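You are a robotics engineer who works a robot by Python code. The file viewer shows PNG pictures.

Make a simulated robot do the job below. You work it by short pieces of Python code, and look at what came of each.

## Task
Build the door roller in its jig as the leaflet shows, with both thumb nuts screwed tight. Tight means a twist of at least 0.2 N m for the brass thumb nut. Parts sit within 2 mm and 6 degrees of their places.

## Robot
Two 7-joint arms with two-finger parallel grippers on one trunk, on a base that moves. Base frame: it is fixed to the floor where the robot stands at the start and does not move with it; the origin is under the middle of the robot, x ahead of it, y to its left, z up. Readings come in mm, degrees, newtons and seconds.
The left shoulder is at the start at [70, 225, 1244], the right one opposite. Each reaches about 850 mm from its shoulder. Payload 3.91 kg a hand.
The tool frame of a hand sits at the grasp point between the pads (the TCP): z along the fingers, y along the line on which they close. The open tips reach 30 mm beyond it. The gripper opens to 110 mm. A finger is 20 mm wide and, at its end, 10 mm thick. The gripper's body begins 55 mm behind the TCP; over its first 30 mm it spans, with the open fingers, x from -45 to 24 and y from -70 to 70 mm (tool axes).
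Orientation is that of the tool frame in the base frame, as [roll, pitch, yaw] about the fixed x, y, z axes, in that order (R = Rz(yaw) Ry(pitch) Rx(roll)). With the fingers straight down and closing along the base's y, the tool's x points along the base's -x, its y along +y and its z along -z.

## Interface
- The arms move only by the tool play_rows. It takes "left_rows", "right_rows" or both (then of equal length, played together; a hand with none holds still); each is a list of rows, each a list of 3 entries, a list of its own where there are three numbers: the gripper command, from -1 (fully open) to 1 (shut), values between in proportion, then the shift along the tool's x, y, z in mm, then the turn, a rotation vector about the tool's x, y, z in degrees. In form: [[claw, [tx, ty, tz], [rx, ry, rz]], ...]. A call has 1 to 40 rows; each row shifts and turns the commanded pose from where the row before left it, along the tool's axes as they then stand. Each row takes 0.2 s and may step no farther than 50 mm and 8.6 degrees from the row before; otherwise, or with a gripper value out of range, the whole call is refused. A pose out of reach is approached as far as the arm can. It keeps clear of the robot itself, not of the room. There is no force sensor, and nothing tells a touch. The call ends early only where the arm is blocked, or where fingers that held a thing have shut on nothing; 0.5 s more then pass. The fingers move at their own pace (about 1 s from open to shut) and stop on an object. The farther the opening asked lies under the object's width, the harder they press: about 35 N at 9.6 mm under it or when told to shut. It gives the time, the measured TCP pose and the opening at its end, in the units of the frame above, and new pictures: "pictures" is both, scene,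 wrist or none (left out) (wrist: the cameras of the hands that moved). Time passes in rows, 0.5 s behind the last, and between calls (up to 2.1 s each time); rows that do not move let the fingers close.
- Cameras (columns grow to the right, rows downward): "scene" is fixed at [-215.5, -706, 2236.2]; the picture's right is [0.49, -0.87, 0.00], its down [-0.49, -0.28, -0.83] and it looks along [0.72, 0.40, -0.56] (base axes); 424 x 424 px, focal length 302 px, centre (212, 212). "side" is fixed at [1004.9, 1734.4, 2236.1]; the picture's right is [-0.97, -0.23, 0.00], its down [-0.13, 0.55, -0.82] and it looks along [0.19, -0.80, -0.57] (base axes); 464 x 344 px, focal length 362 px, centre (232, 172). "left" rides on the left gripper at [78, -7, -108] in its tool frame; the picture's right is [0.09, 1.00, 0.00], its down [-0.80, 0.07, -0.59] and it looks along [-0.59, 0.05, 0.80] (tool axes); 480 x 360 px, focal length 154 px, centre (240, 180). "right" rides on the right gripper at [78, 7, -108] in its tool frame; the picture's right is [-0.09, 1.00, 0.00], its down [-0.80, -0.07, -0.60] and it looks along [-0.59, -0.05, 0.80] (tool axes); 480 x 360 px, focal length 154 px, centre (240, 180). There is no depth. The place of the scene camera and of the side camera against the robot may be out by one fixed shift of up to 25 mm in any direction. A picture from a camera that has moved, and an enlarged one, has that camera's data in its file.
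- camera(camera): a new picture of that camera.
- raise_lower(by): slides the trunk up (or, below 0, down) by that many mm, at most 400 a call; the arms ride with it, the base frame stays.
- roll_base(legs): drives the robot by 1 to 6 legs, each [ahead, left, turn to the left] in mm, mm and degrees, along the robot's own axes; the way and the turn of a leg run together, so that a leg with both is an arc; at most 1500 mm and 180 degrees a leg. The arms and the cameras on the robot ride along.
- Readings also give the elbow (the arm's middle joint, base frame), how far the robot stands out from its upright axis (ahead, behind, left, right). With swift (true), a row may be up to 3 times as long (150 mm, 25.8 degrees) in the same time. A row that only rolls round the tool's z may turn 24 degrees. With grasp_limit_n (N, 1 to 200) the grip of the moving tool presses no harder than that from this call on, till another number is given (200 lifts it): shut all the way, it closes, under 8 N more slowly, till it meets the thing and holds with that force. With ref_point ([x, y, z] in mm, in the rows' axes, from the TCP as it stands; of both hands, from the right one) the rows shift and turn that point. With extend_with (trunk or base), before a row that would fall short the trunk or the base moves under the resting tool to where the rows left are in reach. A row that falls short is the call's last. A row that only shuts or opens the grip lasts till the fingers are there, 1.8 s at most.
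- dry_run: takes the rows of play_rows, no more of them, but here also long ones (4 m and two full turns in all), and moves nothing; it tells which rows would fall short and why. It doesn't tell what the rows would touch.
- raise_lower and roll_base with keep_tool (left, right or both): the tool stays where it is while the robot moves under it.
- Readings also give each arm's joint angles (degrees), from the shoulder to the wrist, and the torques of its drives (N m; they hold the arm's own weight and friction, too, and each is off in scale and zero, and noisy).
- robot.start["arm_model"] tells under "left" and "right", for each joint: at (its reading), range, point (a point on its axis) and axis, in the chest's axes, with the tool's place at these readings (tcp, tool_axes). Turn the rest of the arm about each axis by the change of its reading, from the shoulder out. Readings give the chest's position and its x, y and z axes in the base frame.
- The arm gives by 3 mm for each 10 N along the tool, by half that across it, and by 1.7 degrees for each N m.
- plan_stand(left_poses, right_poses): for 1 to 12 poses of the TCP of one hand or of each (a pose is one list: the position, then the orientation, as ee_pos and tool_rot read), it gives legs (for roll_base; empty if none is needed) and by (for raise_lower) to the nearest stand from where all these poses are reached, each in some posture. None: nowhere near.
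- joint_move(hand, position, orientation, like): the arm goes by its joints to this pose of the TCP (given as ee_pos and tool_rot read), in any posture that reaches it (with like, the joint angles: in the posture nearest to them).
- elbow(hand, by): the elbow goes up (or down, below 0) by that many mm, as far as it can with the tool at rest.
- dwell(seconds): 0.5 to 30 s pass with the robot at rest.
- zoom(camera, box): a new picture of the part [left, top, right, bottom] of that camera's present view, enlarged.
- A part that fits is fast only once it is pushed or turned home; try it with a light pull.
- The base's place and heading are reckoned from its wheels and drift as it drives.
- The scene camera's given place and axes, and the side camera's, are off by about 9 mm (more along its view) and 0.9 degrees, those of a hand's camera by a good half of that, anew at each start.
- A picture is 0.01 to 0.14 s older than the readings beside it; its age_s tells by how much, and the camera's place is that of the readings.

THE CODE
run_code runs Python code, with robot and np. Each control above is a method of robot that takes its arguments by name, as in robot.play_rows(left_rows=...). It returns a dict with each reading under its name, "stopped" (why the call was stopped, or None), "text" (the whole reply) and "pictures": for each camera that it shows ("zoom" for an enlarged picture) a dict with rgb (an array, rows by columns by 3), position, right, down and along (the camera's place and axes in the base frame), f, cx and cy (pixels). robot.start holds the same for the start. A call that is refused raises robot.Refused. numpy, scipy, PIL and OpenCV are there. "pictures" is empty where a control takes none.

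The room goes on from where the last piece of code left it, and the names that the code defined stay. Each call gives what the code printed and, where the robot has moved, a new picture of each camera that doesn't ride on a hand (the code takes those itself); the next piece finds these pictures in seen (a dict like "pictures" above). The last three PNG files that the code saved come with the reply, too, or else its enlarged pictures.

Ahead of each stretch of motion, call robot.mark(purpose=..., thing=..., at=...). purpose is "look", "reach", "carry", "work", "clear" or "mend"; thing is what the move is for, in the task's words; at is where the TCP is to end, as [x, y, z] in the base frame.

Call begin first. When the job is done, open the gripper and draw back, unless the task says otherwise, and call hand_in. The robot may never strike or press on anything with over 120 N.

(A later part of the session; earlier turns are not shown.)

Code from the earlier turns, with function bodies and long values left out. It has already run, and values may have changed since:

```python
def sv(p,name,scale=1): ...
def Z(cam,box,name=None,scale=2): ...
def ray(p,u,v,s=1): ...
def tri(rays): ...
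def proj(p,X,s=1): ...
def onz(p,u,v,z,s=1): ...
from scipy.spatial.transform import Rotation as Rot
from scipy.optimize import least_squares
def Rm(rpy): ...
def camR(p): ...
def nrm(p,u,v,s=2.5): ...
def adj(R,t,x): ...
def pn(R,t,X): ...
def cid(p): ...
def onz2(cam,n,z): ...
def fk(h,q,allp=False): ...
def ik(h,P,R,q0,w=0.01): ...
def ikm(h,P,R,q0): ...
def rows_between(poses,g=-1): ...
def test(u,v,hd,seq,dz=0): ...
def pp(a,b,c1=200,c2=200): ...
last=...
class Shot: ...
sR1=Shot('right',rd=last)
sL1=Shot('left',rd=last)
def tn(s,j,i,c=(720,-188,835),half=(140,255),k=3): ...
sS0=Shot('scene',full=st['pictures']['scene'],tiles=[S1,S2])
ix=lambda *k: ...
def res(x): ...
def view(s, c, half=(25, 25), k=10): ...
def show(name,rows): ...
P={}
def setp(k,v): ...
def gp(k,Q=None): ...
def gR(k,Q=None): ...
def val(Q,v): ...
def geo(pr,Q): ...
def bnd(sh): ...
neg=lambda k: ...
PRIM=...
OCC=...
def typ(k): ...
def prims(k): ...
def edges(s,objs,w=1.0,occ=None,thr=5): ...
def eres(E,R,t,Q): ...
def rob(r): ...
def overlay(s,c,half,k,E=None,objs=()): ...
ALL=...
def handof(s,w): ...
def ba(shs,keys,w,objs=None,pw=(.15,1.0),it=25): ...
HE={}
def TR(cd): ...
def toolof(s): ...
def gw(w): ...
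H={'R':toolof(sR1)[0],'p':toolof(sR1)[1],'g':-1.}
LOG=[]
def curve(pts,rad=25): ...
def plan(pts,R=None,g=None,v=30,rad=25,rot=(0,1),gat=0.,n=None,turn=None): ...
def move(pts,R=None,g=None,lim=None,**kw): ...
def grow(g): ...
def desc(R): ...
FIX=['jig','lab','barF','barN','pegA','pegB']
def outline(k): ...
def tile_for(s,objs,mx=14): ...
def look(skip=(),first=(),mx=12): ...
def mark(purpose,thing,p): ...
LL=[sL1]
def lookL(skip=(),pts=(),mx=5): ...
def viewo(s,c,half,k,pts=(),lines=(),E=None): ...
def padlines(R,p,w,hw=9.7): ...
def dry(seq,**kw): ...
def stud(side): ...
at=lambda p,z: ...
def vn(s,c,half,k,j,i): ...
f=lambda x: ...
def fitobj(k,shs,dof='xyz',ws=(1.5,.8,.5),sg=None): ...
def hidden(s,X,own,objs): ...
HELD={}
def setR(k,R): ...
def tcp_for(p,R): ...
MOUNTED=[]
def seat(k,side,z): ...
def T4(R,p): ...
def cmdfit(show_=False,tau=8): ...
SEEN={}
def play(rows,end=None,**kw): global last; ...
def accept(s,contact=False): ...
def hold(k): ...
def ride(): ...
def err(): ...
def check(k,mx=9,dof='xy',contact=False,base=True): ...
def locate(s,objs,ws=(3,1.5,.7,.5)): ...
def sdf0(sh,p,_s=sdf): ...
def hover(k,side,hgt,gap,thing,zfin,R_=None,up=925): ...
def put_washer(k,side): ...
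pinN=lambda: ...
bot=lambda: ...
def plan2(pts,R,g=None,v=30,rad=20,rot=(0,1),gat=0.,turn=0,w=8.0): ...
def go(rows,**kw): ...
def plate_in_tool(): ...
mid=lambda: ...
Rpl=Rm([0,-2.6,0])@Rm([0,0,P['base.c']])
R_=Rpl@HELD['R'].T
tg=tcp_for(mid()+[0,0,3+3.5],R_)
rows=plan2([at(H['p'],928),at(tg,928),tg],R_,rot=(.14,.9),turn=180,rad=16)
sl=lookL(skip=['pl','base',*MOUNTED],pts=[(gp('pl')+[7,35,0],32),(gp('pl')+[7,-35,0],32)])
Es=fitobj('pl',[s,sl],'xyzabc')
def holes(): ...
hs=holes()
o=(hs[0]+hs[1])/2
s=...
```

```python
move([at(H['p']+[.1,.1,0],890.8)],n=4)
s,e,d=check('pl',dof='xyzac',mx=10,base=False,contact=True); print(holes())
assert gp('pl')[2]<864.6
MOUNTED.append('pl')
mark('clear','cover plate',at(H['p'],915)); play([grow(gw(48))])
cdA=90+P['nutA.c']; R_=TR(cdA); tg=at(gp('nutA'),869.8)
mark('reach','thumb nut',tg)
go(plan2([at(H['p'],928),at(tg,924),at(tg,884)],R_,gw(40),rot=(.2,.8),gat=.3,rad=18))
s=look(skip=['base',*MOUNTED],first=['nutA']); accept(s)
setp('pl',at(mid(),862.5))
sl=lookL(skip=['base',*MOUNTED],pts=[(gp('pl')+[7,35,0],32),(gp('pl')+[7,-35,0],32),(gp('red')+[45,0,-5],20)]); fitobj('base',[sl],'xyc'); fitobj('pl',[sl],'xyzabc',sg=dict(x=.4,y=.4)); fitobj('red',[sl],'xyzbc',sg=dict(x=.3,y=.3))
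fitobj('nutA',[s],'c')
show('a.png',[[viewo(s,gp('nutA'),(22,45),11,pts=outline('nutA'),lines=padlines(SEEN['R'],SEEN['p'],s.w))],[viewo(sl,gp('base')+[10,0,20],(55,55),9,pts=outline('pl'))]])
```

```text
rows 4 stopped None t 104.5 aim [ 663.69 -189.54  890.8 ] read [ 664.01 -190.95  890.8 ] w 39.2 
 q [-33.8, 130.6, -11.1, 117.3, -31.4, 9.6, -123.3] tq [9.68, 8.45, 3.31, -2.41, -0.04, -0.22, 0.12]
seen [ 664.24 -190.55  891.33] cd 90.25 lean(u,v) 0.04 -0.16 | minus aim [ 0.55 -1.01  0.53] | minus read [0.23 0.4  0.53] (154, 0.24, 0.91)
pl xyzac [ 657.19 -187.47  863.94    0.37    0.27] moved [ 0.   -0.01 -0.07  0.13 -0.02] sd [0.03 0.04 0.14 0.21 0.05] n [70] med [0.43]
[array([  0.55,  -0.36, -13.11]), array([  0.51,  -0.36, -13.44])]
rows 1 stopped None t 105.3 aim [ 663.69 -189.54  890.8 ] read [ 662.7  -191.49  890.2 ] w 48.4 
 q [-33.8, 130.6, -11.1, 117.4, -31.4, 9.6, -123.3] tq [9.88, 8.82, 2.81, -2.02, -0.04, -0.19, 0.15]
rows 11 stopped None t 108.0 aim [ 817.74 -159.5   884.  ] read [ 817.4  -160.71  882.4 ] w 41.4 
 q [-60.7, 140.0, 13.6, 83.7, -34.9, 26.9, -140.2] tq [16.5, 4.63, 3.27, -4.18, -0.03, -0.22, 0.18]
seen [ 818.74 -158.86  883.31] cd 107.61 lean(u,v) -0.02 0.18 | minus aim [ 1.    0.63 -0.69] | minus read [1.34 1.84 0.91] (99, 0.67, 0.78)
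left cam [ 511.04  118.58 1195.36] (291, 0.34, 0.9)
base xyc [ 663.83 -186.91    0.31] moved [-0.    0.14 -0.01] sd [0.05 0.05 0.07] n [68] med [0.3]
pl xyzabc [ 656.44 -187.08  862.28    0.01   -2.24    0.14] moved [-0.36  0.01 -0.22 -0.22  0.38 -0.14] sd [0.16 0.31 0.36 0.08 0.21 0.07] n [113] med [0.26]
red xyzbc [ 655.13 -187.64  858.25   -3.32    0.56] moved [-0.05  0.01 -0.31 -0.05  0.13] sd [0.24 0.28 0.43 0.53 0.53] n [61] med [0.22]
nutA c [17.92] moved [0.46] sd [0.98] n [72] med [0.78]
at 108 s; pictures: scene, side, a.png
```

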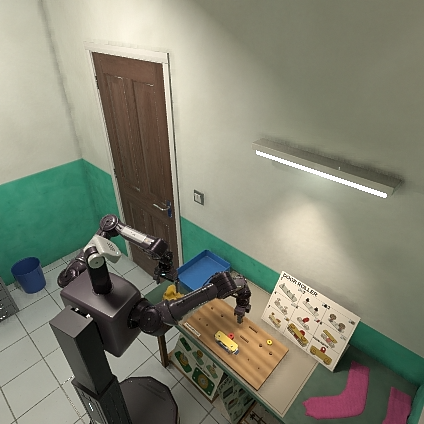

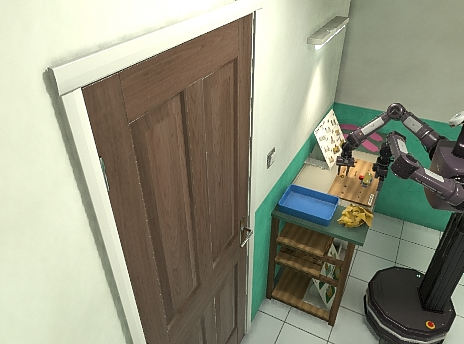

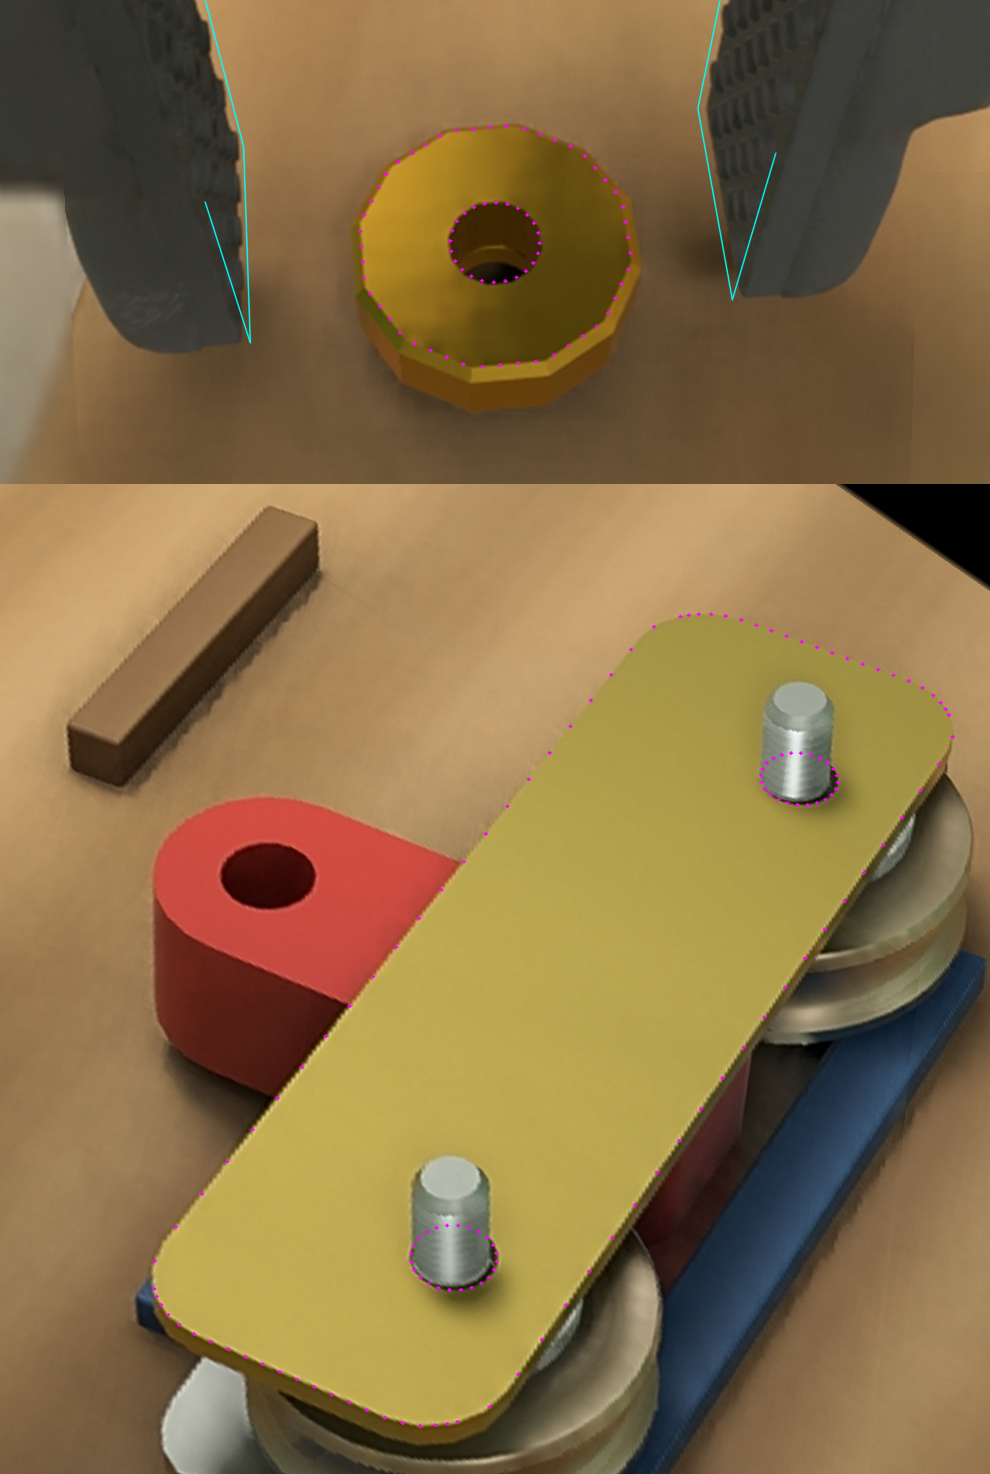

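```python
rows,end=plan([tg-.5*(SEEN['p']-H['p'])],R_,n=3); play(rows)
s=look(skip=['base',*MOUNTED],first=['nutA']); accept(s); o=SEEN['R'].T@(gp('nutA')-SEEN['p']); print('nut in tool',o)
rows=[[H['g'],[float(o[0]),0,0],[0,0,0]]] if abs(o[0])>.45 else []
play(rows+[grow(1)],grasp_limit_n=25)
s=look(skip=['nutA','base',*MOUNTED],first=['nutA']); accept(s,True); Es=fitobj('nutA',[s],'xyc'); hold('nutA')
show('a.png',[[viewo(s,gp('nutA'),(22,35),14,pts=outline('nutA'),E=Es[0],lines=padlines(SEEN['R'],SEEN['p'],s.w))]])
```

```text
rows 3 stopped None t 108.9 aim [ 817.29 -159.76  870.09] read [ 817.57 -161.8   869.8 ] w 41.4 
 q [-62.9, 140.1, 13.9, 82.7, -33.6, 26.2, -139.9] tq [16.6, 4.15, 3.26, -4.09, 0.02, -0.22, 0.2]
seen [ 817.66 -159.73  870.07] cd 107.46 lean(u,v) -0.03 0.10 | minus aim [ 0.37  0.02 -0.03] | minus read [0.09 2.06 0.27] (86, 0.68, 0.71)
nut in tool [ 0.16  0.14 21.74]
rows 1 stopped None t 110.6 aim [ 817.34 -159.75  870.09] read [ 817.16 -162.21  870.3 ] w 25.4 
 q [-62.8, 140.1, 13.7, 83.0, -33.7, 26.0, -139.8] tq [15.61, 4.09, 3.06, -3.78, -0.07, -0.05, 0.17]
seen [ 817.16 -160.45  870.2 ] cd 107.44 lean(u,v) 0.02 -0.07 | minus aim [-0.18 -0.7   0.11] | minus read [-0.    1.76 -0.1 ] (14, 0.23, 0.93)
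nutA xyc [ 816.85 -159.36   17.21] moved [-0.88  0.14 -0.71] sd [0.04 0.04 0.92] n [72] med [0.8]
in tool [ 1.16  0.04 21.87]
at 111 s; pictures: scene, side, a.png
```

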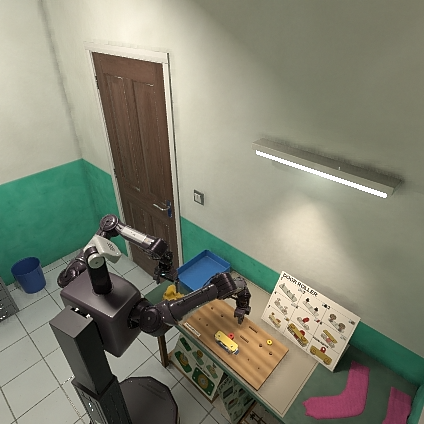

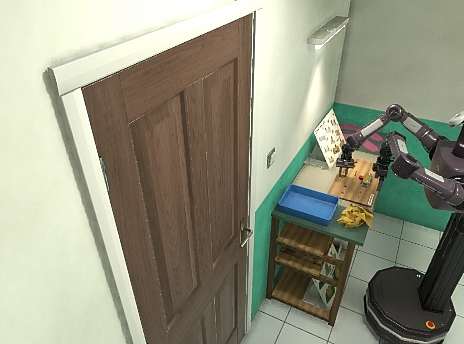

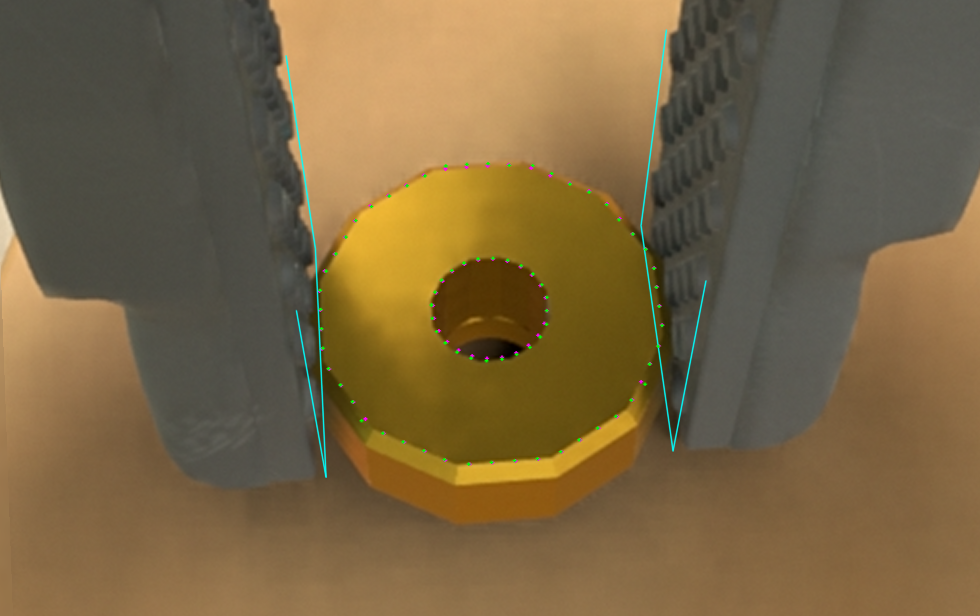

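```python
P['base.x'],P['base.y'],P['base.c']=663.83,-187.03,.32
R_=TR(127); tg=tcp_for(stud('L')+[0,0,10+3],R_)
mark('carry','thumb nut onto the left stud',tcp_for(stud('L')+[0,0,8],R_))
go(plan2([at(H['p'],926),at(tg,926),tg],R_,rot=(.2,.8),rad=16)); print([l for l in last['text'].split('\n') if 'allow' in l])
s,e,d=check('nutA',dof='xyc',mx=12,base=False)
sl=lookL(skip=['nutA','base',*MOUNTED],pts=[(gp('nutA')-[0,0,6],20)])
print('nut-stud',gp('nutA')-stud('L'))
PRIM['nut']=[((0,0,0),('c','nu_h'),'all'),((0,0,0),('n','nu_a'),'near'),((0,0,-.8),('n','nu_A'),'far'),((0,0,'nu_bz'),('n','nu_A'),'near')]
P.update(nu_A=12.9,nu_bz=-9.2)
show('a.png',[[viewo(x,gp('nutA')-[0,0,6],(22,36),14,pts=np.vstack([outline('nutA'),outline('base')]))] for x in(s,sl)])
```

```text
rows 11 stopped None t 113.3 aim [ 657.23 -146.02  909.16] read [ 657.49 -148.13  909.8 ] w 25.4 
 q [-33.1, 130.8, -3.5, 121.9, -37.2, 8.7, -154.3] tq [9.51, 8.43, 4.0, -2.4, 0.0, -0.04, 0.2]
["right joints allow a turn about the tool's z of: [340.0, -20.0]"]
seen [ 658.19 -146.74  910.19] cd 127.02 lean(u,v) 0.08 0.10 | minus aim [ 0.96 -0.72  1.02] | minus read [0.69 1.39 0.39] (57, 0.36, 0.95)
nutA xyc [ 657.57 -145.8    36.75] moved [ 0.02 -0.05 -0.05] sd [0.04 0.04 1.  ] n [70] med [0.74]
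left cam [ 510.56  118.34 1195.08] (136, 0.42, 0.85)
nut-stud [ 0.99 -0.68 14.03]
at 113 s; pictures: scene, side, a.png
```

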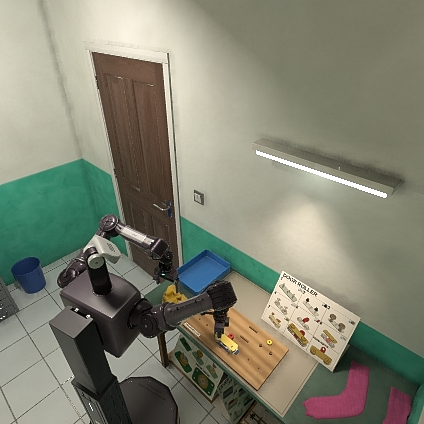

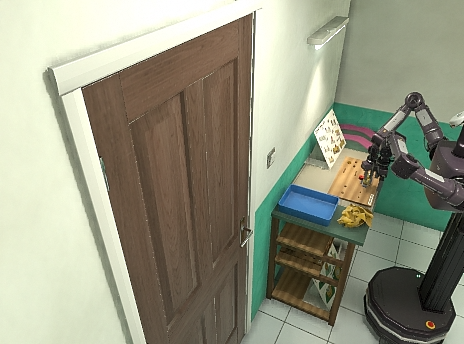

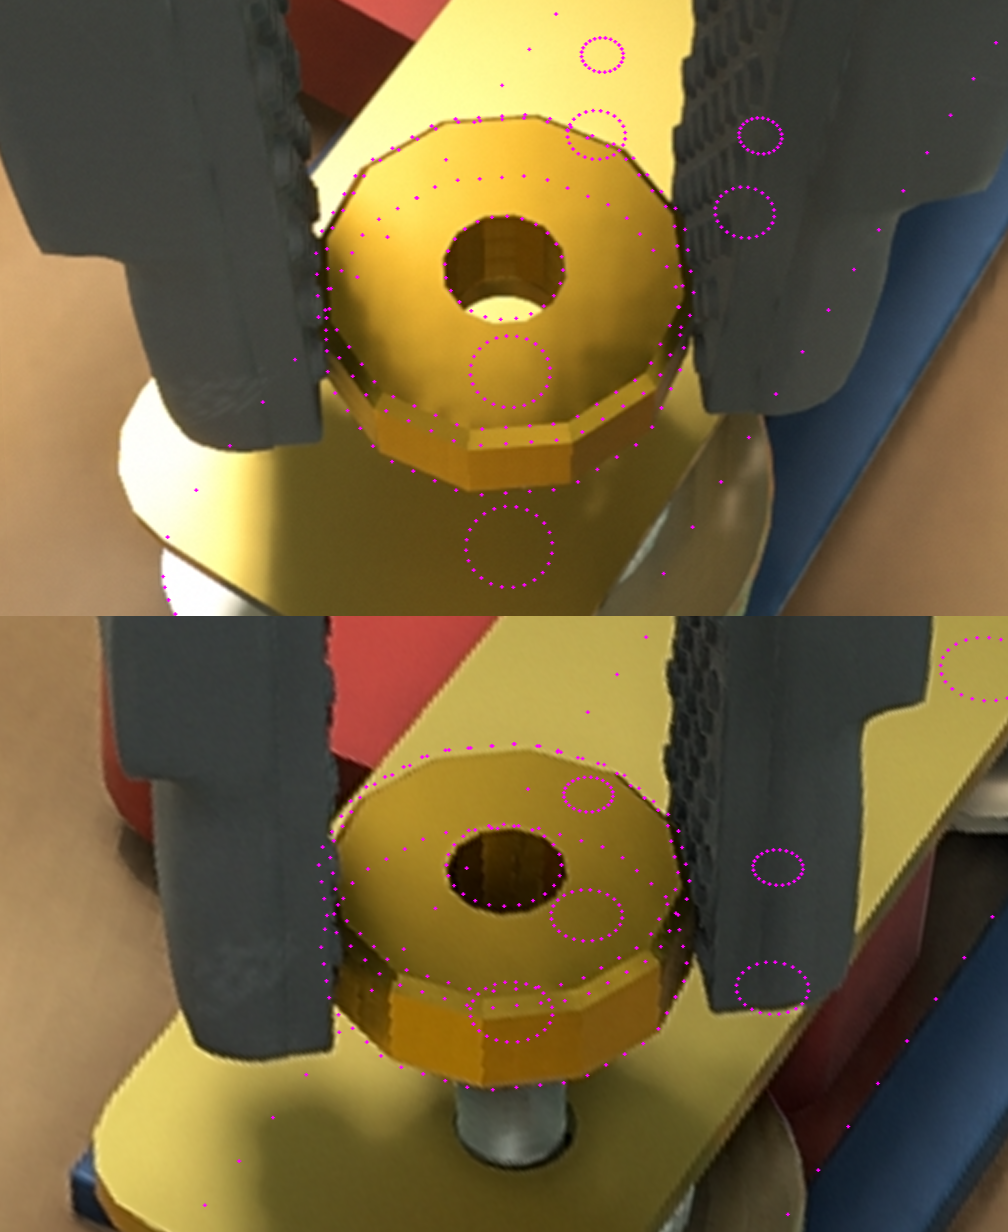

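```python
cur={k:v for k,v in P.items() if k.startswith('nutA.')}
P.update({k:v for k,v in LOG[-3].P.items() if k.startswith('nutA.')}); P['nutA.a']=P['nutA.b']=0.
ALL0=ALL; ALL=['jig','lab','board','barF','barN','pegA','pegB','nutA','nutB']
PRIM['board']=[((0,0,0),('r','bd_hx','bd_hy',0),'far')]
bsh=[sR1,sL1,LOG[-4],LOG[-3]]+[x for x in LOG if np.linalg.norm(toolof(x)[1]-[778,-98,890])<3 or np.linalg.norm(toolof(x)[1]-[773,-322,885])<3]
for x in bsh: x.objs=list(ALL)
keys=['nu_h','nu_a','nu_A','nu_bz','nutA.x','nutA.y','nutA.z','nutA.c','nutB.x','nutB.y','nutB.z','nutB.c','bd_hx','board.x']
for w in(.7,.4): q=ba(bsh,keys,w,it=6,pw=(.05,.3))
print({k:round(P[k],2) for k in keys}); Rt,pt=toolof(LOG[-3]); print('before closing',Rt.T@(gp('nutA')-pt))
ALL=ALL0; P.update(cur)
sS=Shot('scene'); sS.R,sS.t=sS0.R.copy(),sS0.t.copy(); sS.grab(gp('base')+[0,0,20],60); sS.hands=s.hands
tile_for(s,['pl','red','base'],6); tile_for(sl,['pl','red','base'],3)
for x in(s,sl,LL[-2]): x.objs=FIX+['board','base','pl','red','nutB']
s.objs=s.objs+['nutA']; sl.objs=sl.objs+['nutA']
keys=[k+'.'+d for k in('pl','red') for d in 'xyzbc']+['nutA.'+d for d in 'xyzc']
for w in(.8,.4): q=ba([s,sl,LL[-2]],keys,w,it=8)
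print({k:round(P[k],2) for k in keys}); accept(s); hold('nutA'); print(SEEN['p'],desc(SEEN['R']),'nut-stud',gp('nutA')-stud('L'))
locate(sS,['jig','pl','red','barN','barF'],ws=(1.5,1)); print(sS.q)
show('a.png',[[viewo(x,gp('nutA')-[0,0,6],(22,30),12,pts=np.vstack([outline('nutA'),outline('pl')])) for x in(s,sl)],[viewo(sS,gp('nutA')-[0,20,15],(30,60),12,pts=np.vstack([outline('nutA'),outline('pl')]))]])
```

```text
{'nu_h': 4.17, 'nu_a': 12.06, 'nu_A': 12.92, 'nu_bz': -8.32, 'nutA.x': 817.71, 'nutA.y': -159.49, 'nutA.z': 848.32, 'nutA.c': 17.45, 'nutB.x': 813.83, 'nutB.y': -347.13, 'nutB.z': 848.57, 'nutB.c': 8.44, 'bd_hx': 134.52, 'board.x': 723.33}
before closing [ 0.23  0.15 21.73]
{'pl.x': 656.33, 'pl.y': -186.95, 'pl.z': 862.54, 'pl.b': -2.21, 'pl.c': 0.15, 'red.x': 654.57, 'red.y': -186.76, 'red.z': 859.24, 'red.b': -3.3, 'red.c': 0.45, 'nutA.x': 657.45, 'nutA.y': -145.72, 'nutA.z': 887.83, 'nutA.c': 36.96}
in tool [ 1.18  0.02 21.93]
[ 658.07 -146.74  909.77] cd 127.00 lean(u,v) 0.17 0.17 nut-stud [ 0.89 -0.65 13.55]
(177, 0.45, 0.93)
at 113 s; pictures: a.png
```

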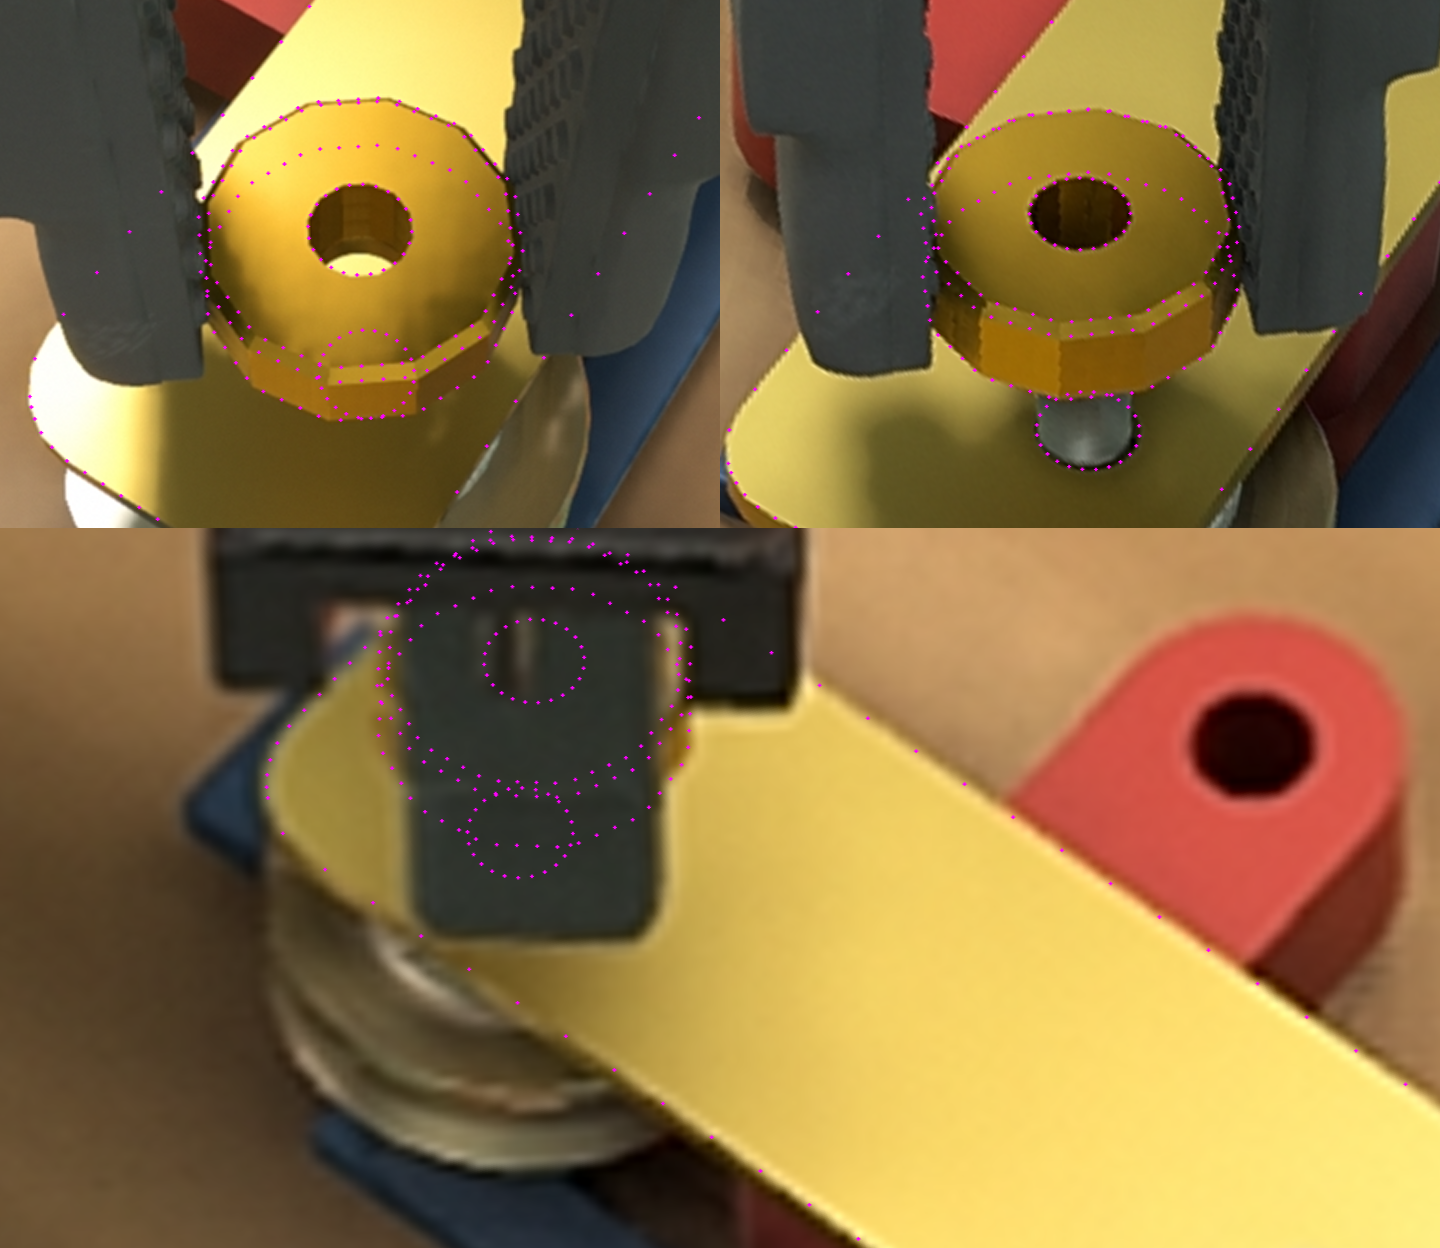

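```python
OCC['nut']=[((0,0),('c',13.3),-9)]
def lookN(k,held=True,mx=12):
    if held: ride()
    s=look(skip=[k,'base',*MOUNTED],first=[k,'pl'],mx=mx)
    R0_,t0_=s.aim[0]@HE['right'][0],s.aim[1]+s.aim[0]@HE['right'][1]
    keys=['pl.'+d for d in 'xyzabc']; v0=np.array([P[a] for a in keys]); x=np.r_[np.degrees(Rot.from_matrix(R0_.T@s.R).as_rotvec()),R0_.T@(s.t-t0_),np.zeros(6)]
    for w in(1.2,.6,.4):
        s.hands=[toolof(s)+(s.w,)]
        if held: SEEN['R'],SEEN['p']=toolof(s); ride()
        s.E=edges(s,s.objs+['pl'],w,occ=ALL)
        def f(x):
            Q=dict(P); Q.update(zip(keys,v0+x[6:])); return np.r_[rob(eres(s.E,*adj(R0_,t0_,x[:6]),Q)/max(1,2*w))*.5,x[:3]/.2,x[3:6]/[1.2,2,2],x[6:]/[.3,.3,.15,.15,.5,.3]]
        x=least_squares(f,x).x; s.R,s.t=adj(R0_,t0_,x[:6]); P.update(zip(keys,map(float,v0+x[6:])))
    accept(s,True); print(' hand',SEEN['p'],desc(SEEN['R']),'minus aim',SEEN['p']-H['p'],'aim',desc(H['R']),'| plate',v0+x[6:])
    if held: ride()
    fitobj(k,[s],'xyzc',sg=dict(z=1.,c=5)); print(' nut in tool',SEEN['R'].T@(gp(k)-SEEN['p']))
    return s
o=gp('nutA')-stud('L')
move([H['p']+[-.7*o[0],-.7*o[1],-(o[2]-9-1.)]],n=2)
s=lookN('nutA'); ride(); o=gp('nutA')-stud('L'); print('nut-stud',o)
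if np.linalg.norm(o[:2])<.7:
    move([H['p']+[-.7*o[0],-.7*o[1],-.5],H['p']+[-.7*o[0],-.7*o[1],-(o[2]-9)-3.5]],n=4,rad=.4)
    s=lookN('nutA'); print('nut-stud',gp('nutA')-stud('L'))
show('a.png',[[viewo(s,gp('nutA')-[0,0,6],(25,40),11,pts=np.vstack([outline('nutA'),outline('pl')]))]])
```

```text
rows 2 stopped None t 113.9 aim [ 656.7  -145.67  905.69] read [ 658.02 -146.14  905.5 ] w 25.4 
 q [-33.8, 130.6, -3.4, 121.9, -36.8, 8.1, -154.3] tq [10.06, 7.64, 3.69, -1.7, -0.03, -0.21, 0.2]
seen [ 656.99 -146.32  906.41] cd 127.02 lean(u,v) 0.08 0.11 | minus aim [ 0.29 -0.65  0.72] | minus read [-1.03 -0.18  0.91] (54, 0.34, 1.0)
 hand [ 657.02 -146.38  906.37] cd 127.03 lean(u,v) 0.06 0.15 minus aim [ 0.32 -0.71  0.68] aim cd 127.00 lean(u,v) 0.01 0.02 | plate [ 656.36 -186.53  862.56   -0.03   -2.85    0.38]
nutA xyzc [ 656.39 -145.42  884.33   36.89] moved [ 0.04 -0.05 -0.11 -0.09] sd [0.08 0.11 0.24 0.83] n [77] med [0.23]
 nut in tool [ 1.12  0.02 22.04]
nut-stud [-0.21 -0.3  10.15]
rows 4 stopped None t 114.9 aim [ 656.85 -145.46  901.04] read [ 656.25 -147.31  901.7 ] w 25.4 
 q [-34.8, 130.5, -3.0, 121.7, -36.5, 7.5, -154.2] tq [7.95, 7.43, 3.31, -0.84, -0.02, 0.16, 0.2]
seen [ 657.   -145.83  902.67] cd 127.03 lean(u,v) 0.20 0.08 | minus aim [ 0.15 -0.37  1.63] | minus read [0.75 1.48 0.97] (54, 0.27, 0.98)
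 hand [ 657.01 -145.83  902.71] cd 127.04 lean(u,v) 0.19 0.08 minus aim [ 0.16 -0.37  1.67] aim cd 127.00 lean(u,v) 0.01 0.02 | plate [ 656.35 -186.52  862.55   -0.05   -2.87    0.24]
nutA xyzc [ 656.42 -144.89  880.65   36.84] moved [ 0.03 -0.04 -0.12 -0.15] sd [0.07 0.1  0.23 0.77] n [81] med [0.26]
 nut in tool [ 1.13  0.02 22.05]
nut-stud [-0.14  0.18  6.37]
at 115 s; pictures: scene, side, a.png
```

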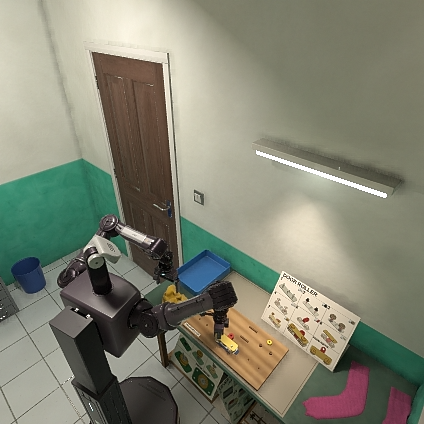

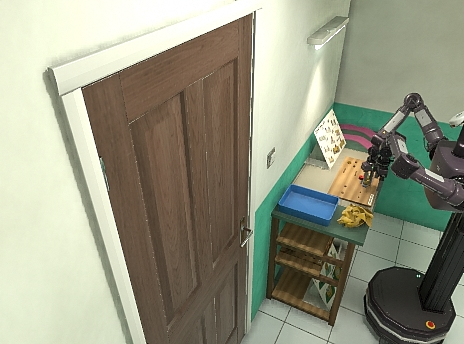

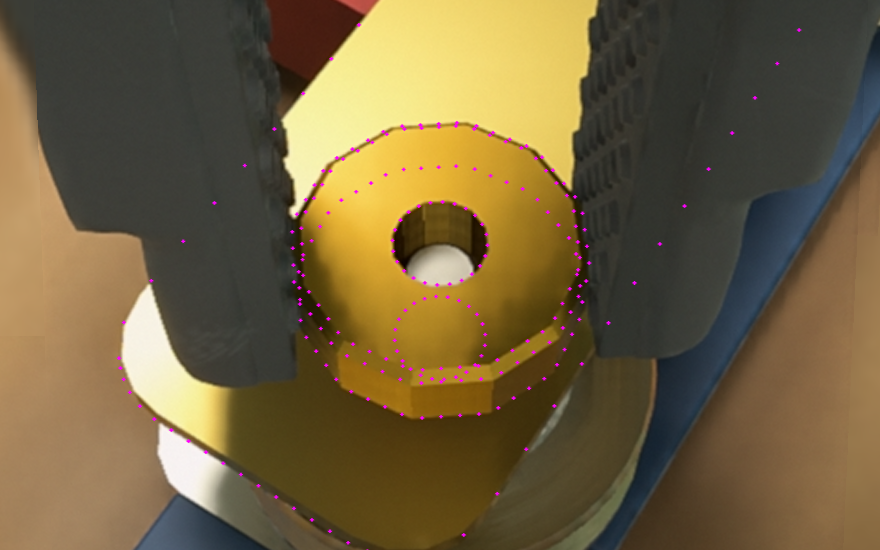

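```python
hold('nutA')
def twist_rows(deg,feed,step,o):
    n=int(np.ceil(abs(deg)/step)); a=deg/n; o=np.array([o[0],o[1],0.]); t_=o-Rm([0,0,a])@o+[0,0,feed/n]
    return [[H['g'],[float(v) for v in t_],[0,0,float(a)]] for _ in range(n)]
mark('work','screw down the left thumb nut',H['p']-[0,0,9])
z0=gp('nutA')[2]
go(twist_rows(320,2.0,8.2,HELD['o']))
s=lookN('nutA'); print('nut-stud',gp('nutA')-stud('L'),'sank',z0-gp('nutA')[2]); print([l for l in last['text'].split('\n') if 'allow' in l])
show('a.png',[[viewo(s,gp('nutA')-[0,0,6],(25,40),11,pts=np.vstack([outline('nutA'),outline('pl')]))]])
```

```text
in tool [ 1.13  0.02 22.05]
rows 40 stopped None t 123.2 aim [ 657.28 -144.81  899.04] read [ 656.2  -146.29  900.1 ] w 25.5 
 q [-50.8, 103.6, 29.6, 118.4, -66.6, -3.0, 154.5] tq [6.04, 5.83, 4.28, 0.48, 0.59, 0.41, 0.19]
seen [ 657.35 -145.33  899.82] cd 167.39 lean(u,v) 0.07 -0.06 | minus aim [ 0.06 -0.51  0.78] | minus read [ 1.15  0.97 -0.28] (73, 0.34, 0.97)
 hand [ 657.3  -145.25  900.01] cd 167.39 lean(u,v) 0.12 -0.13 minus aim [ 0.01 -0.44  0.97] aim cd 167.00 lean(u,v) 0.01 0.02 | plate [ 655.91 -186.78  862.53   -0.03   -1.98    0.11]
nutA xyzc [ 656.22 -145.07  878.94   78.12] moved [-0.02 -0.04  0.98  0.93] sd [0.12 0.05 0.23 0.78] n [81] med [0.29]
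 nut in tool [ 1.14 -0.02 21.07]
nut-stud [-0.34 -0.    4.65] sank 1.7175296399980198
["right joints allow a turn about the tool's z of: [20.0, -340.0]"]
at 123 s; pictures: scene, side, a.png
```

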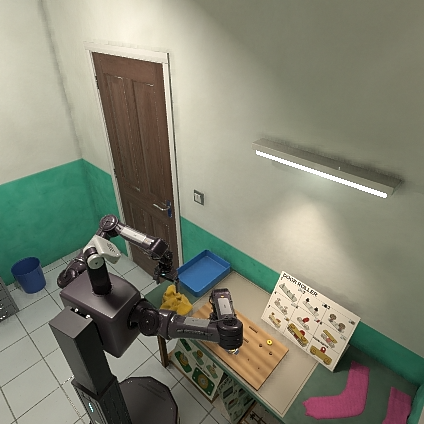

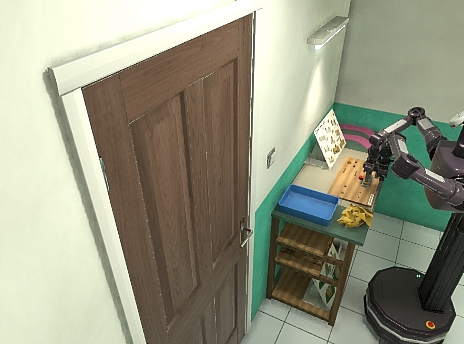

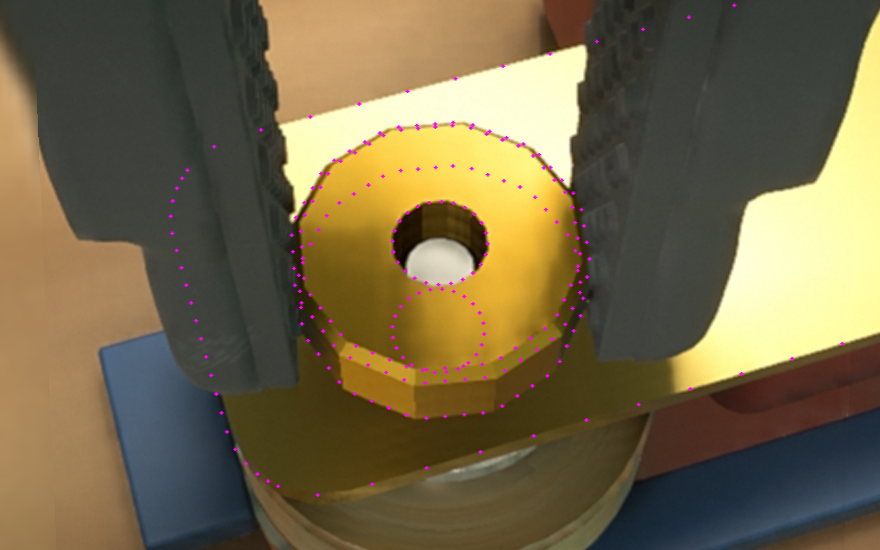

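```python
def roll_rows(deg,g,feed=0.,step=23.5):
    n=int(np.ceil(abs(deg)/step+1)); w=np.ones(n); w[0]=w[-1]=.5; w=w/w.sum()
    return [[float(g),[0,0,float(feed*a)],[0,0,float(deg*a)]] for a in w]
def rewind(k,side,deg,tz=23.3):
    g=gw(35); tgt=np.r_[stud(side)[:2],gp(k)[2]+tz]
    rows=[grow(g),[g,[float(v) for v in H['R'].T@(tgt-H['p'])],[0,0,0]]]+roll_rows(-deg,g)
    go(rows)
rewind('nutA','L',300)
s=lookN('nutA',held=False); print('nut-stud',gp('nutA')-stud('L'))
sl=lookL(skip=['nutA','base',*MOUNTED],pts=[(gp('nutA')-[0,0,6],20)])
show('a.png',[[viewo(x,gp('nutA')-[0,0,6],(22,30),12,pts=np.vstack([outline('nutA'),outline('pl')])) for x in(s,sl)]])
```

```text
rows 16 stopped None t 127.3 aim [ 656.56 -145.07  902.24] read [ 655.38 -146.71  899.7 ] w 35.4 
 q [-35.7, 126.3, 0.5, 121.0, -41.6, 6.3, -136.3] tq [9.97, 7.37, 3.88, -1.62, -0.12, -0.25, 0.2]
seen [ 657.26 -145.82  900.62] cd 107.30 lean(u,v) -0.04 -0.05 | minus aim [ 0.7  -0.75 -1.61] | minus read [1.88 0.88 0.92] (40, 0.43, 0.93)
 hand [ 657.3  -145.94  900.65] cd 107.32 lean(u,v) -0.09 0.03 minus aim [ 0.74 -0.87 -1.59] aim cd 107.00 lean(u,v) 0.01 0.02 | plate [ 655.94 -186.4   862.51   -0.09   -2.35    0.21]
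nutA xyzc [ 656.21 -145.06  879.27   77.55] moved [-0.01  0.02  0.34 -0.56] sd [0.04 0.11 0.21 0.74] n [90] med [0.33]
 nut in tool [ 1.15 -0.75 21.37]
nut-stud [-0.35  0.01  4.99]
left cam [ 511.    118.5  1196.08] (98, 0.19, 0.99)
at 127 s; pictures: scene, side, a.png
```

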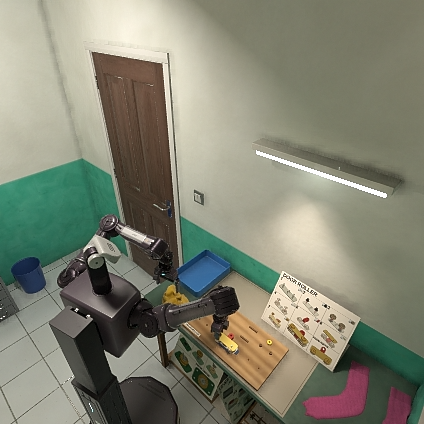

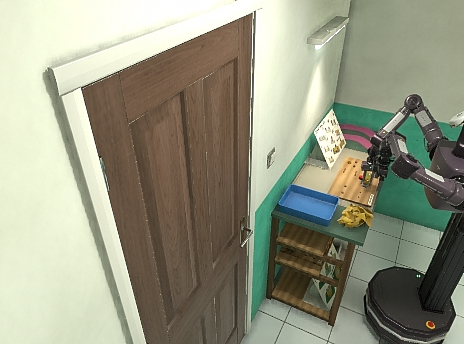

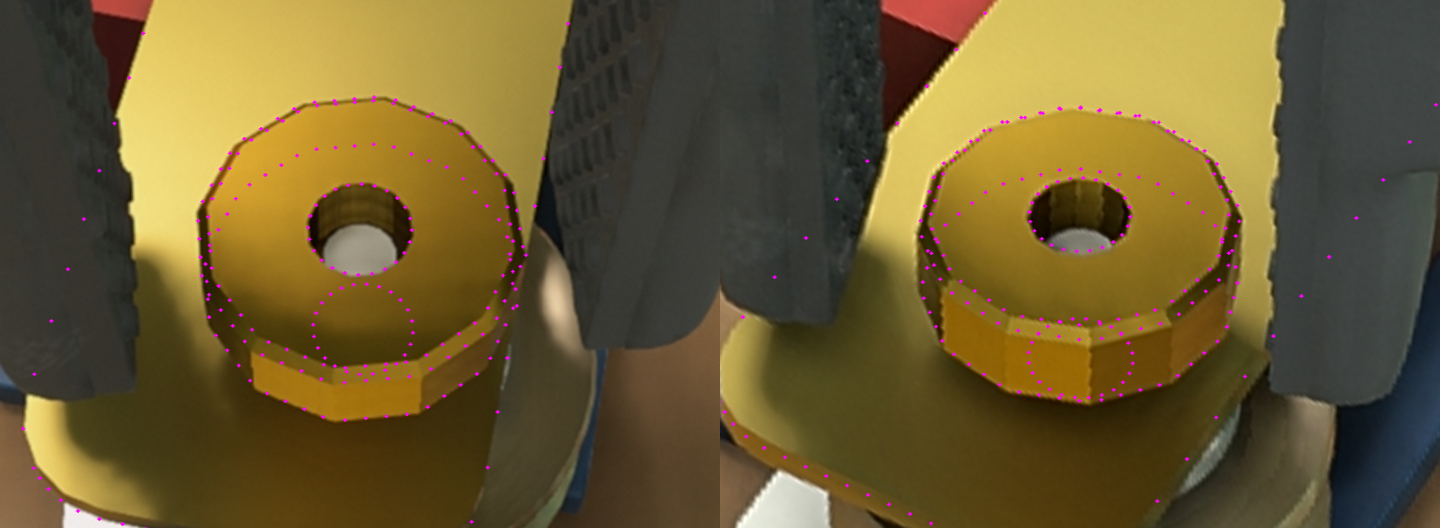

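```python
def stroke(k,deg,feed,tz=23.,lim=25,step=23.5):
    o=SEEN['R'].T@(gp(k)-SEEN['p'])-[0,0,tz]; z0=gp(k)[2]
    cd=np.degrees(np.arctan2(SEEN['R'][1,0],SEEN['R'][0,0])); da=(cd-P[k+'.c']+15)%30-15
    rows=[[H['g'],[float(v) for v in .8*o],[0,0,float(np.clip(da,-8,8))]]] if np.linalg.norm(o[:2])>.45 or abs(o[2])>.7 or abs(da)>2 else []
    rr=roll_rows(deg,1,step=step); n=len(rr)//2
    rows+=[grow(1),[1.,[0,0,feed/2],[0,0,0]]]+rr
    go(rows,grasp_limit_n=lim)
    SEEN['R'],SEEN['p']=H['R'],H['p']; HELD.update(k=k,o=np.array([0,0,tz]),R=TR(0).T)
    s=lookN(k,mx=8); print('nut z',gp(k)[2],'sank',z0-gp(k)[2],'gap',gp(k)[2]-9-P['pl.z']); return s
s=stroke('nutA',300,1.6)
show('a.png',[[viewo(s,gp('nutA')-[0,0,6],(25,40),11,pts=np.vstack([outline('nutA'),outline('pl')]))]])
```

```text
rows 17 stopped None t 131.7 aim [ 655.72 -144.37  902.74] read [ 654.82 -146.95  900.2 ] w 25.3 
 q [-49.7, 102.9, 28.9, 119.1, -66.9, -3.4, 154.8] tq [7.82, 6.45, 5.51, 1.12, -0.29, 0.3, 0.18]
seen [ 655.72 -145.12  901.15] cd 167.10 lean(u,v) 0.15 0.03 | minus aim [ 0.   -0.75 -1.59] | minus read [0.9  1.84 0.95] (78, 0.38, 0.97)
 hand [ 655.69 -145.07  901.1 ] cd 167.10 lean(u,v) 0.19 0.01 minus aim [-0.03 -0.7  -1.64] aim cd 167.23 lean(u,v) 0.01 0.02 | plate [ 655.66 -186.91  862.61   -0.12   -1.86    0.11]
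nutA xyzc [ 655.51 -145.    878.55  167.5 ] moved [-0.25  0.06  0.45  0.4 ] sd [0.12 0.05 0.23 0.77] n [82] med [0.26]
 nut in tool [ 0.26  0.01 22.55]
nut z 878.545187746111 sank 0.7295088239230836 gap 6.939609309181151
at 132 s; pictures: scene, side, a.png
```

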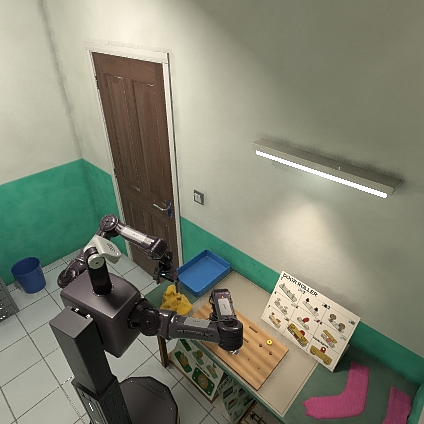

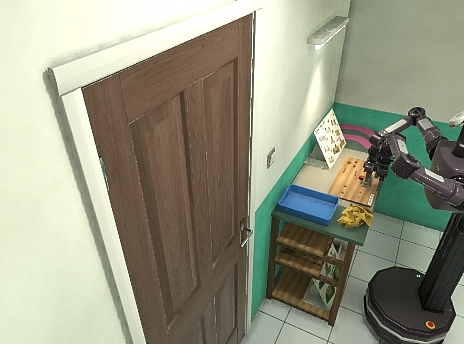

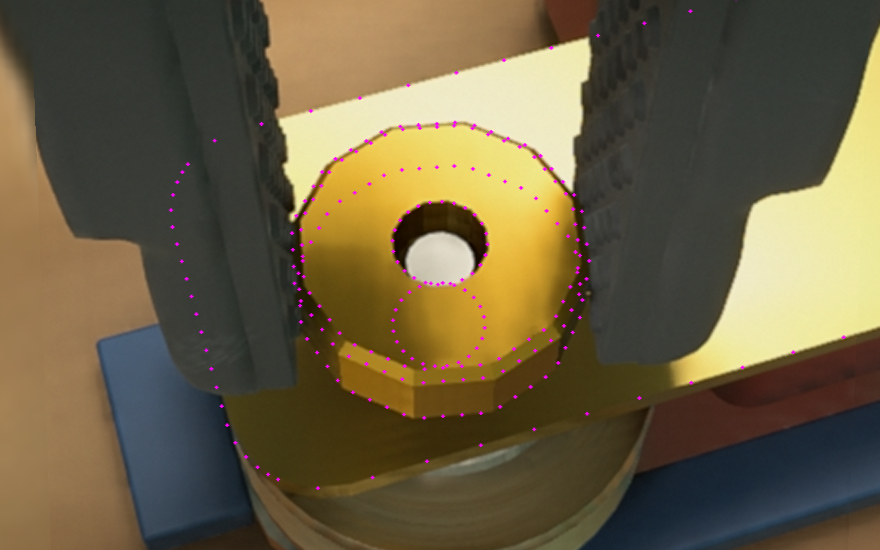

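```python
for x in LOG[:-2]:
    if hasattr(x,'cum'): del x.cum
LOG[-2].contact=False; accept(LOG[-1],True); print(H['p'],desc(H['R']))
def rewind(k,deg,tz=23.):
    g=gw(35); d=H['R'].T@(gp(k)+[0,0,tz]-H['p'])
    rows=[grow(g)]+roll_rows(-deg,g)
    if np.linalg.norm(d)>1.2: rows[0]=grow(g); rows.append([g,[float(v) for v in Rm([0,0,deg])@d],[0,0,0]])
    go(rows); s=lookN(k,held=False,mx=8); accept(s,False); return s
ims=[]
for i in range(3):
    s=rewind('nutA',300); s=stroke('nutA',300,1.6)
    ims.append(viewo(s,gp('nutA')-[0,0,4],(18,20),11,pts=outline('nutA')))
    assert abs(last['right_joint torques'][6]-.18)<.13
show('a.png',[ims])
```

```text
[ 656.46 -145.24  901.15] cd 167.55 lean(u,v) -0.09 0.03
rows 15 stopped None t 135.6 aim [ 656.46 -145.24  901.15] read [ 654.04 -145.92  899.4 ] w 35.2 
 q [-35.4, 126.0, 0.2, 121.3, -41.7, 6.2, -136.5] tq [10.12, 7.43, 3.95, -1.92, 0.05, -0.07, 0.17]
seen [ 655.04 -145.27  900.86] cd 107.43 lean(u,v) -0.15 0.04 | minus aim [-1.42 -0.03 -0.29] | minus read [1.   0.65 1.46] (40, 0.45, 0.9)
 hand [ 655.08 -145.38  900.94] cd 107.44 lean(u,v) -0.21 0.12 minus aim [-1.38 -0.14 -0.21] aim cd 107.55 lean(u,v) -0.09 0.03 | plate [ 655.59 -186.46  862.58   -0.2    -2.25    0.3 ]
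nutA xyzc [ 656.05 -144.97  878.5   167.67] moved [ 0.54  0.03 -0.04  0.17] sd [0.04 0.11 0.21 0.73] n [90] med [0.28]
 nut in tool [ 0.03  1.12 22.43]
rows 17 stopped None t 140.0 aim [ 656.57 -145.02  900.69] read [ 656.39 -145.83  900.  ] w 25.5 
 q [-50.5, 104.3, 28.9, 118.5, -66.2, -2.7, 155.0] tq [10.46, 7.01, 7.53, 0.7, 1.0, 0.27, 0.18]
seen [ 656.28 -144.82  900.67] cd 167.32 lean(u,v) -0.25 -0.19 | minus aim [-0.29  0.2  -0.02] | minus read [-0.11  1.01  0.67] (83, 0.45, 0.98)
 hand [ 656.25 -144.78  900.64] cd 167.32 lean(u,v) -0.21 -0.21 minus aim [-0.33  0.24 -0.06] aim cd 167.72 lean(u,v) -0.15 0.08 | plate [ 655.59 -186.81  862.66   -0.15   -1.88   -0.1 ]
nutA xyzc [ 656.14 -144.88  877.35  167.56] moved [-0.02 -0.02 -0.28  0.24] sd [0.12 0.05 0.24 0.8 ] n [79] med [0.22]
 nut in tool [ 0.02 -0.02 23.28]
nut z 877.351572785162 sank 1.1526848227676965 gap 5.689487768798358
rows 15 stopped None t 143.8 aim [ 656.57 -145.02  900.69] read [ 656.95 -146.41  899.7 ] w 35.3 
 q [-36.2, 133.1, -3.5, 121.5, -34.1, 8.0, -133.3] tq [9.8, 6.88, 3.22, -2.29, -0.04, -0.05, 0.19]
seen [ 656.79 -144.72  900.76] cd 107.63 lean(u,v) -0.07 0.07 | minus aim [0.22 0.31 0.07] | minus read [-0.16  1.69  1.06] (40, 0.16, 0.9)
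 hand [ 656.82 -144.75  900.88] cd 107.63 lean(u,v) -0.12 0.08 minus aim [0.25 0.27 0.19] aim cd 107.72 lean(u,v) -0.15 0.08 | plate [ 655.55 -186.37  862.62   -0.21   -2.22   -0.02]
nutA xyzc [ 656.21 -144.99  877.25  167.35] moved [ 0.07 -0.11 -0.1  -0.21] sd [0.04 0.11 0.22 0.73] n [89] med [0.32]
 nut in tool [-0.08 -0.62 23.63]
rows 17 stopped None t 148.3 aim [ 656.21 -145.13  899.46] read [ 655.54 -145.74  897.  ] w 25.4 
 q [-48.3, 105.0, 25.7, 118.5, -64.6, -2.2, 155.2] tq [9.19, 7.64, 6.69, -0.94, 0.45, -0.32, 0.22]
seen [ 655.9  -144.91  898.61] cd 167.06 lean(u,v) -0.24 0.02 | minus aim [-0.31  0.23 -0.85] | minus read [0.36 0.83 1.61] (78, 0.35, 0.97)
 hand [ 655.87 -144.87  898.57] cd 167.06 lean(u,v) -0.21 0.01 minus aim [-0.34  0.27 -0.88] aim cd 167.40 lean(u,v) -0.14 0.08 | plate [ 655.47 -186.76  862.66   -0.13   -1.89   -0.2 ]
nutA xyzc [ 656.16 -144.96  876.15  167.29] moved [ 0.37 -0.09  0.57  0.23] sd [0.12 0.05 0.23 0.77] n [83] med [0.22]
 nut in tool [-0.38 -0.   22.43]
nut z 876.1461904639335 sank 1.101572858773693 gap 4.49039961741164
rows 15 stopped None t 152.1 aim [ 656.21 -145.13  899.46] read [ 655.44 -145.35  899.1 ] w 35.5 
 q [-36.3, 133.2, -3.7, 121.6, -33.7, 8.0, -132.9] tq [9.82, 7.56, 3.46, -2.12, 0.0, -0.04, 0.16]
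seen [ 655.45 -145.    899.32] cd 107.19 lean(u,v) -0.19 0.07 | minus aim [-0.76  0.14 -0.14] | minus read [0.01 0.35 0.22] (40, 0.36, 0.9)
 hand [ 655.5  -145.08  899.38] cd 107.20 lean(u,v) -0.24 0.12 minus aim [-0.71  0.05 -0.08] aim cd 107.40 lean(u,v) -0.14 0.08 | plate [ 655.37 -186.34  862.63   -0.19   -2.31   -0.12]
nutA xyzc [ 656.11 -144.96  876.25  167.14] moved [-0.05 -0.01  0.11 -0.15] sd [0.04 0.11 0.21 0.71] n [90] med [0.24]
 nut in tool [-0.14  0.69 23.12]
rows 17 stopped None t 156.8 aim [ 656.56 -145.06  898.54] read [ 656.2  -146.29  897.6 ] w 25.7 
 q [-49.9, 104.4, 27.6, 118.5, -65.2, -2.9, 155.0] tq [9.07, 6.79, 6.2, 0.57, 0.54, 0.28, 0.26]
seen [ 656.92 -145.19  898.34] cd 167.08 lean(u,v) -0.04 -0.05 | minus aim [ 0.36 -0.12 -0.19] | minus read [0.72 1.11 0.74] (77, 0.49, 0.97)
 hand [ 656.85 -145.11  898.28] cd 167.08 lean(u,v) 0.03 -0.07 minus aim [ 0.29 -0.05 -0.26] aim cd 167.28 lean(u,v) -0.17 0.09 | plate [ 655.26 -186.92  862.7    -0.12   -1.76   -0.75]
nutA xyzc [ 655.83 -144.92  876.09  167.81] moved [-1.04  0.23  0.81  0.73] sd [0.13 0.05 0.26 0.87] n [79] med [0.63]
 nut in tool [ 1.06 -0.01 22.18]
nut z 876.0930690570766 sank 0.16100446352527342 gap 4.388270248078811
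at 157 s; pictures: scene, side, a.png
```

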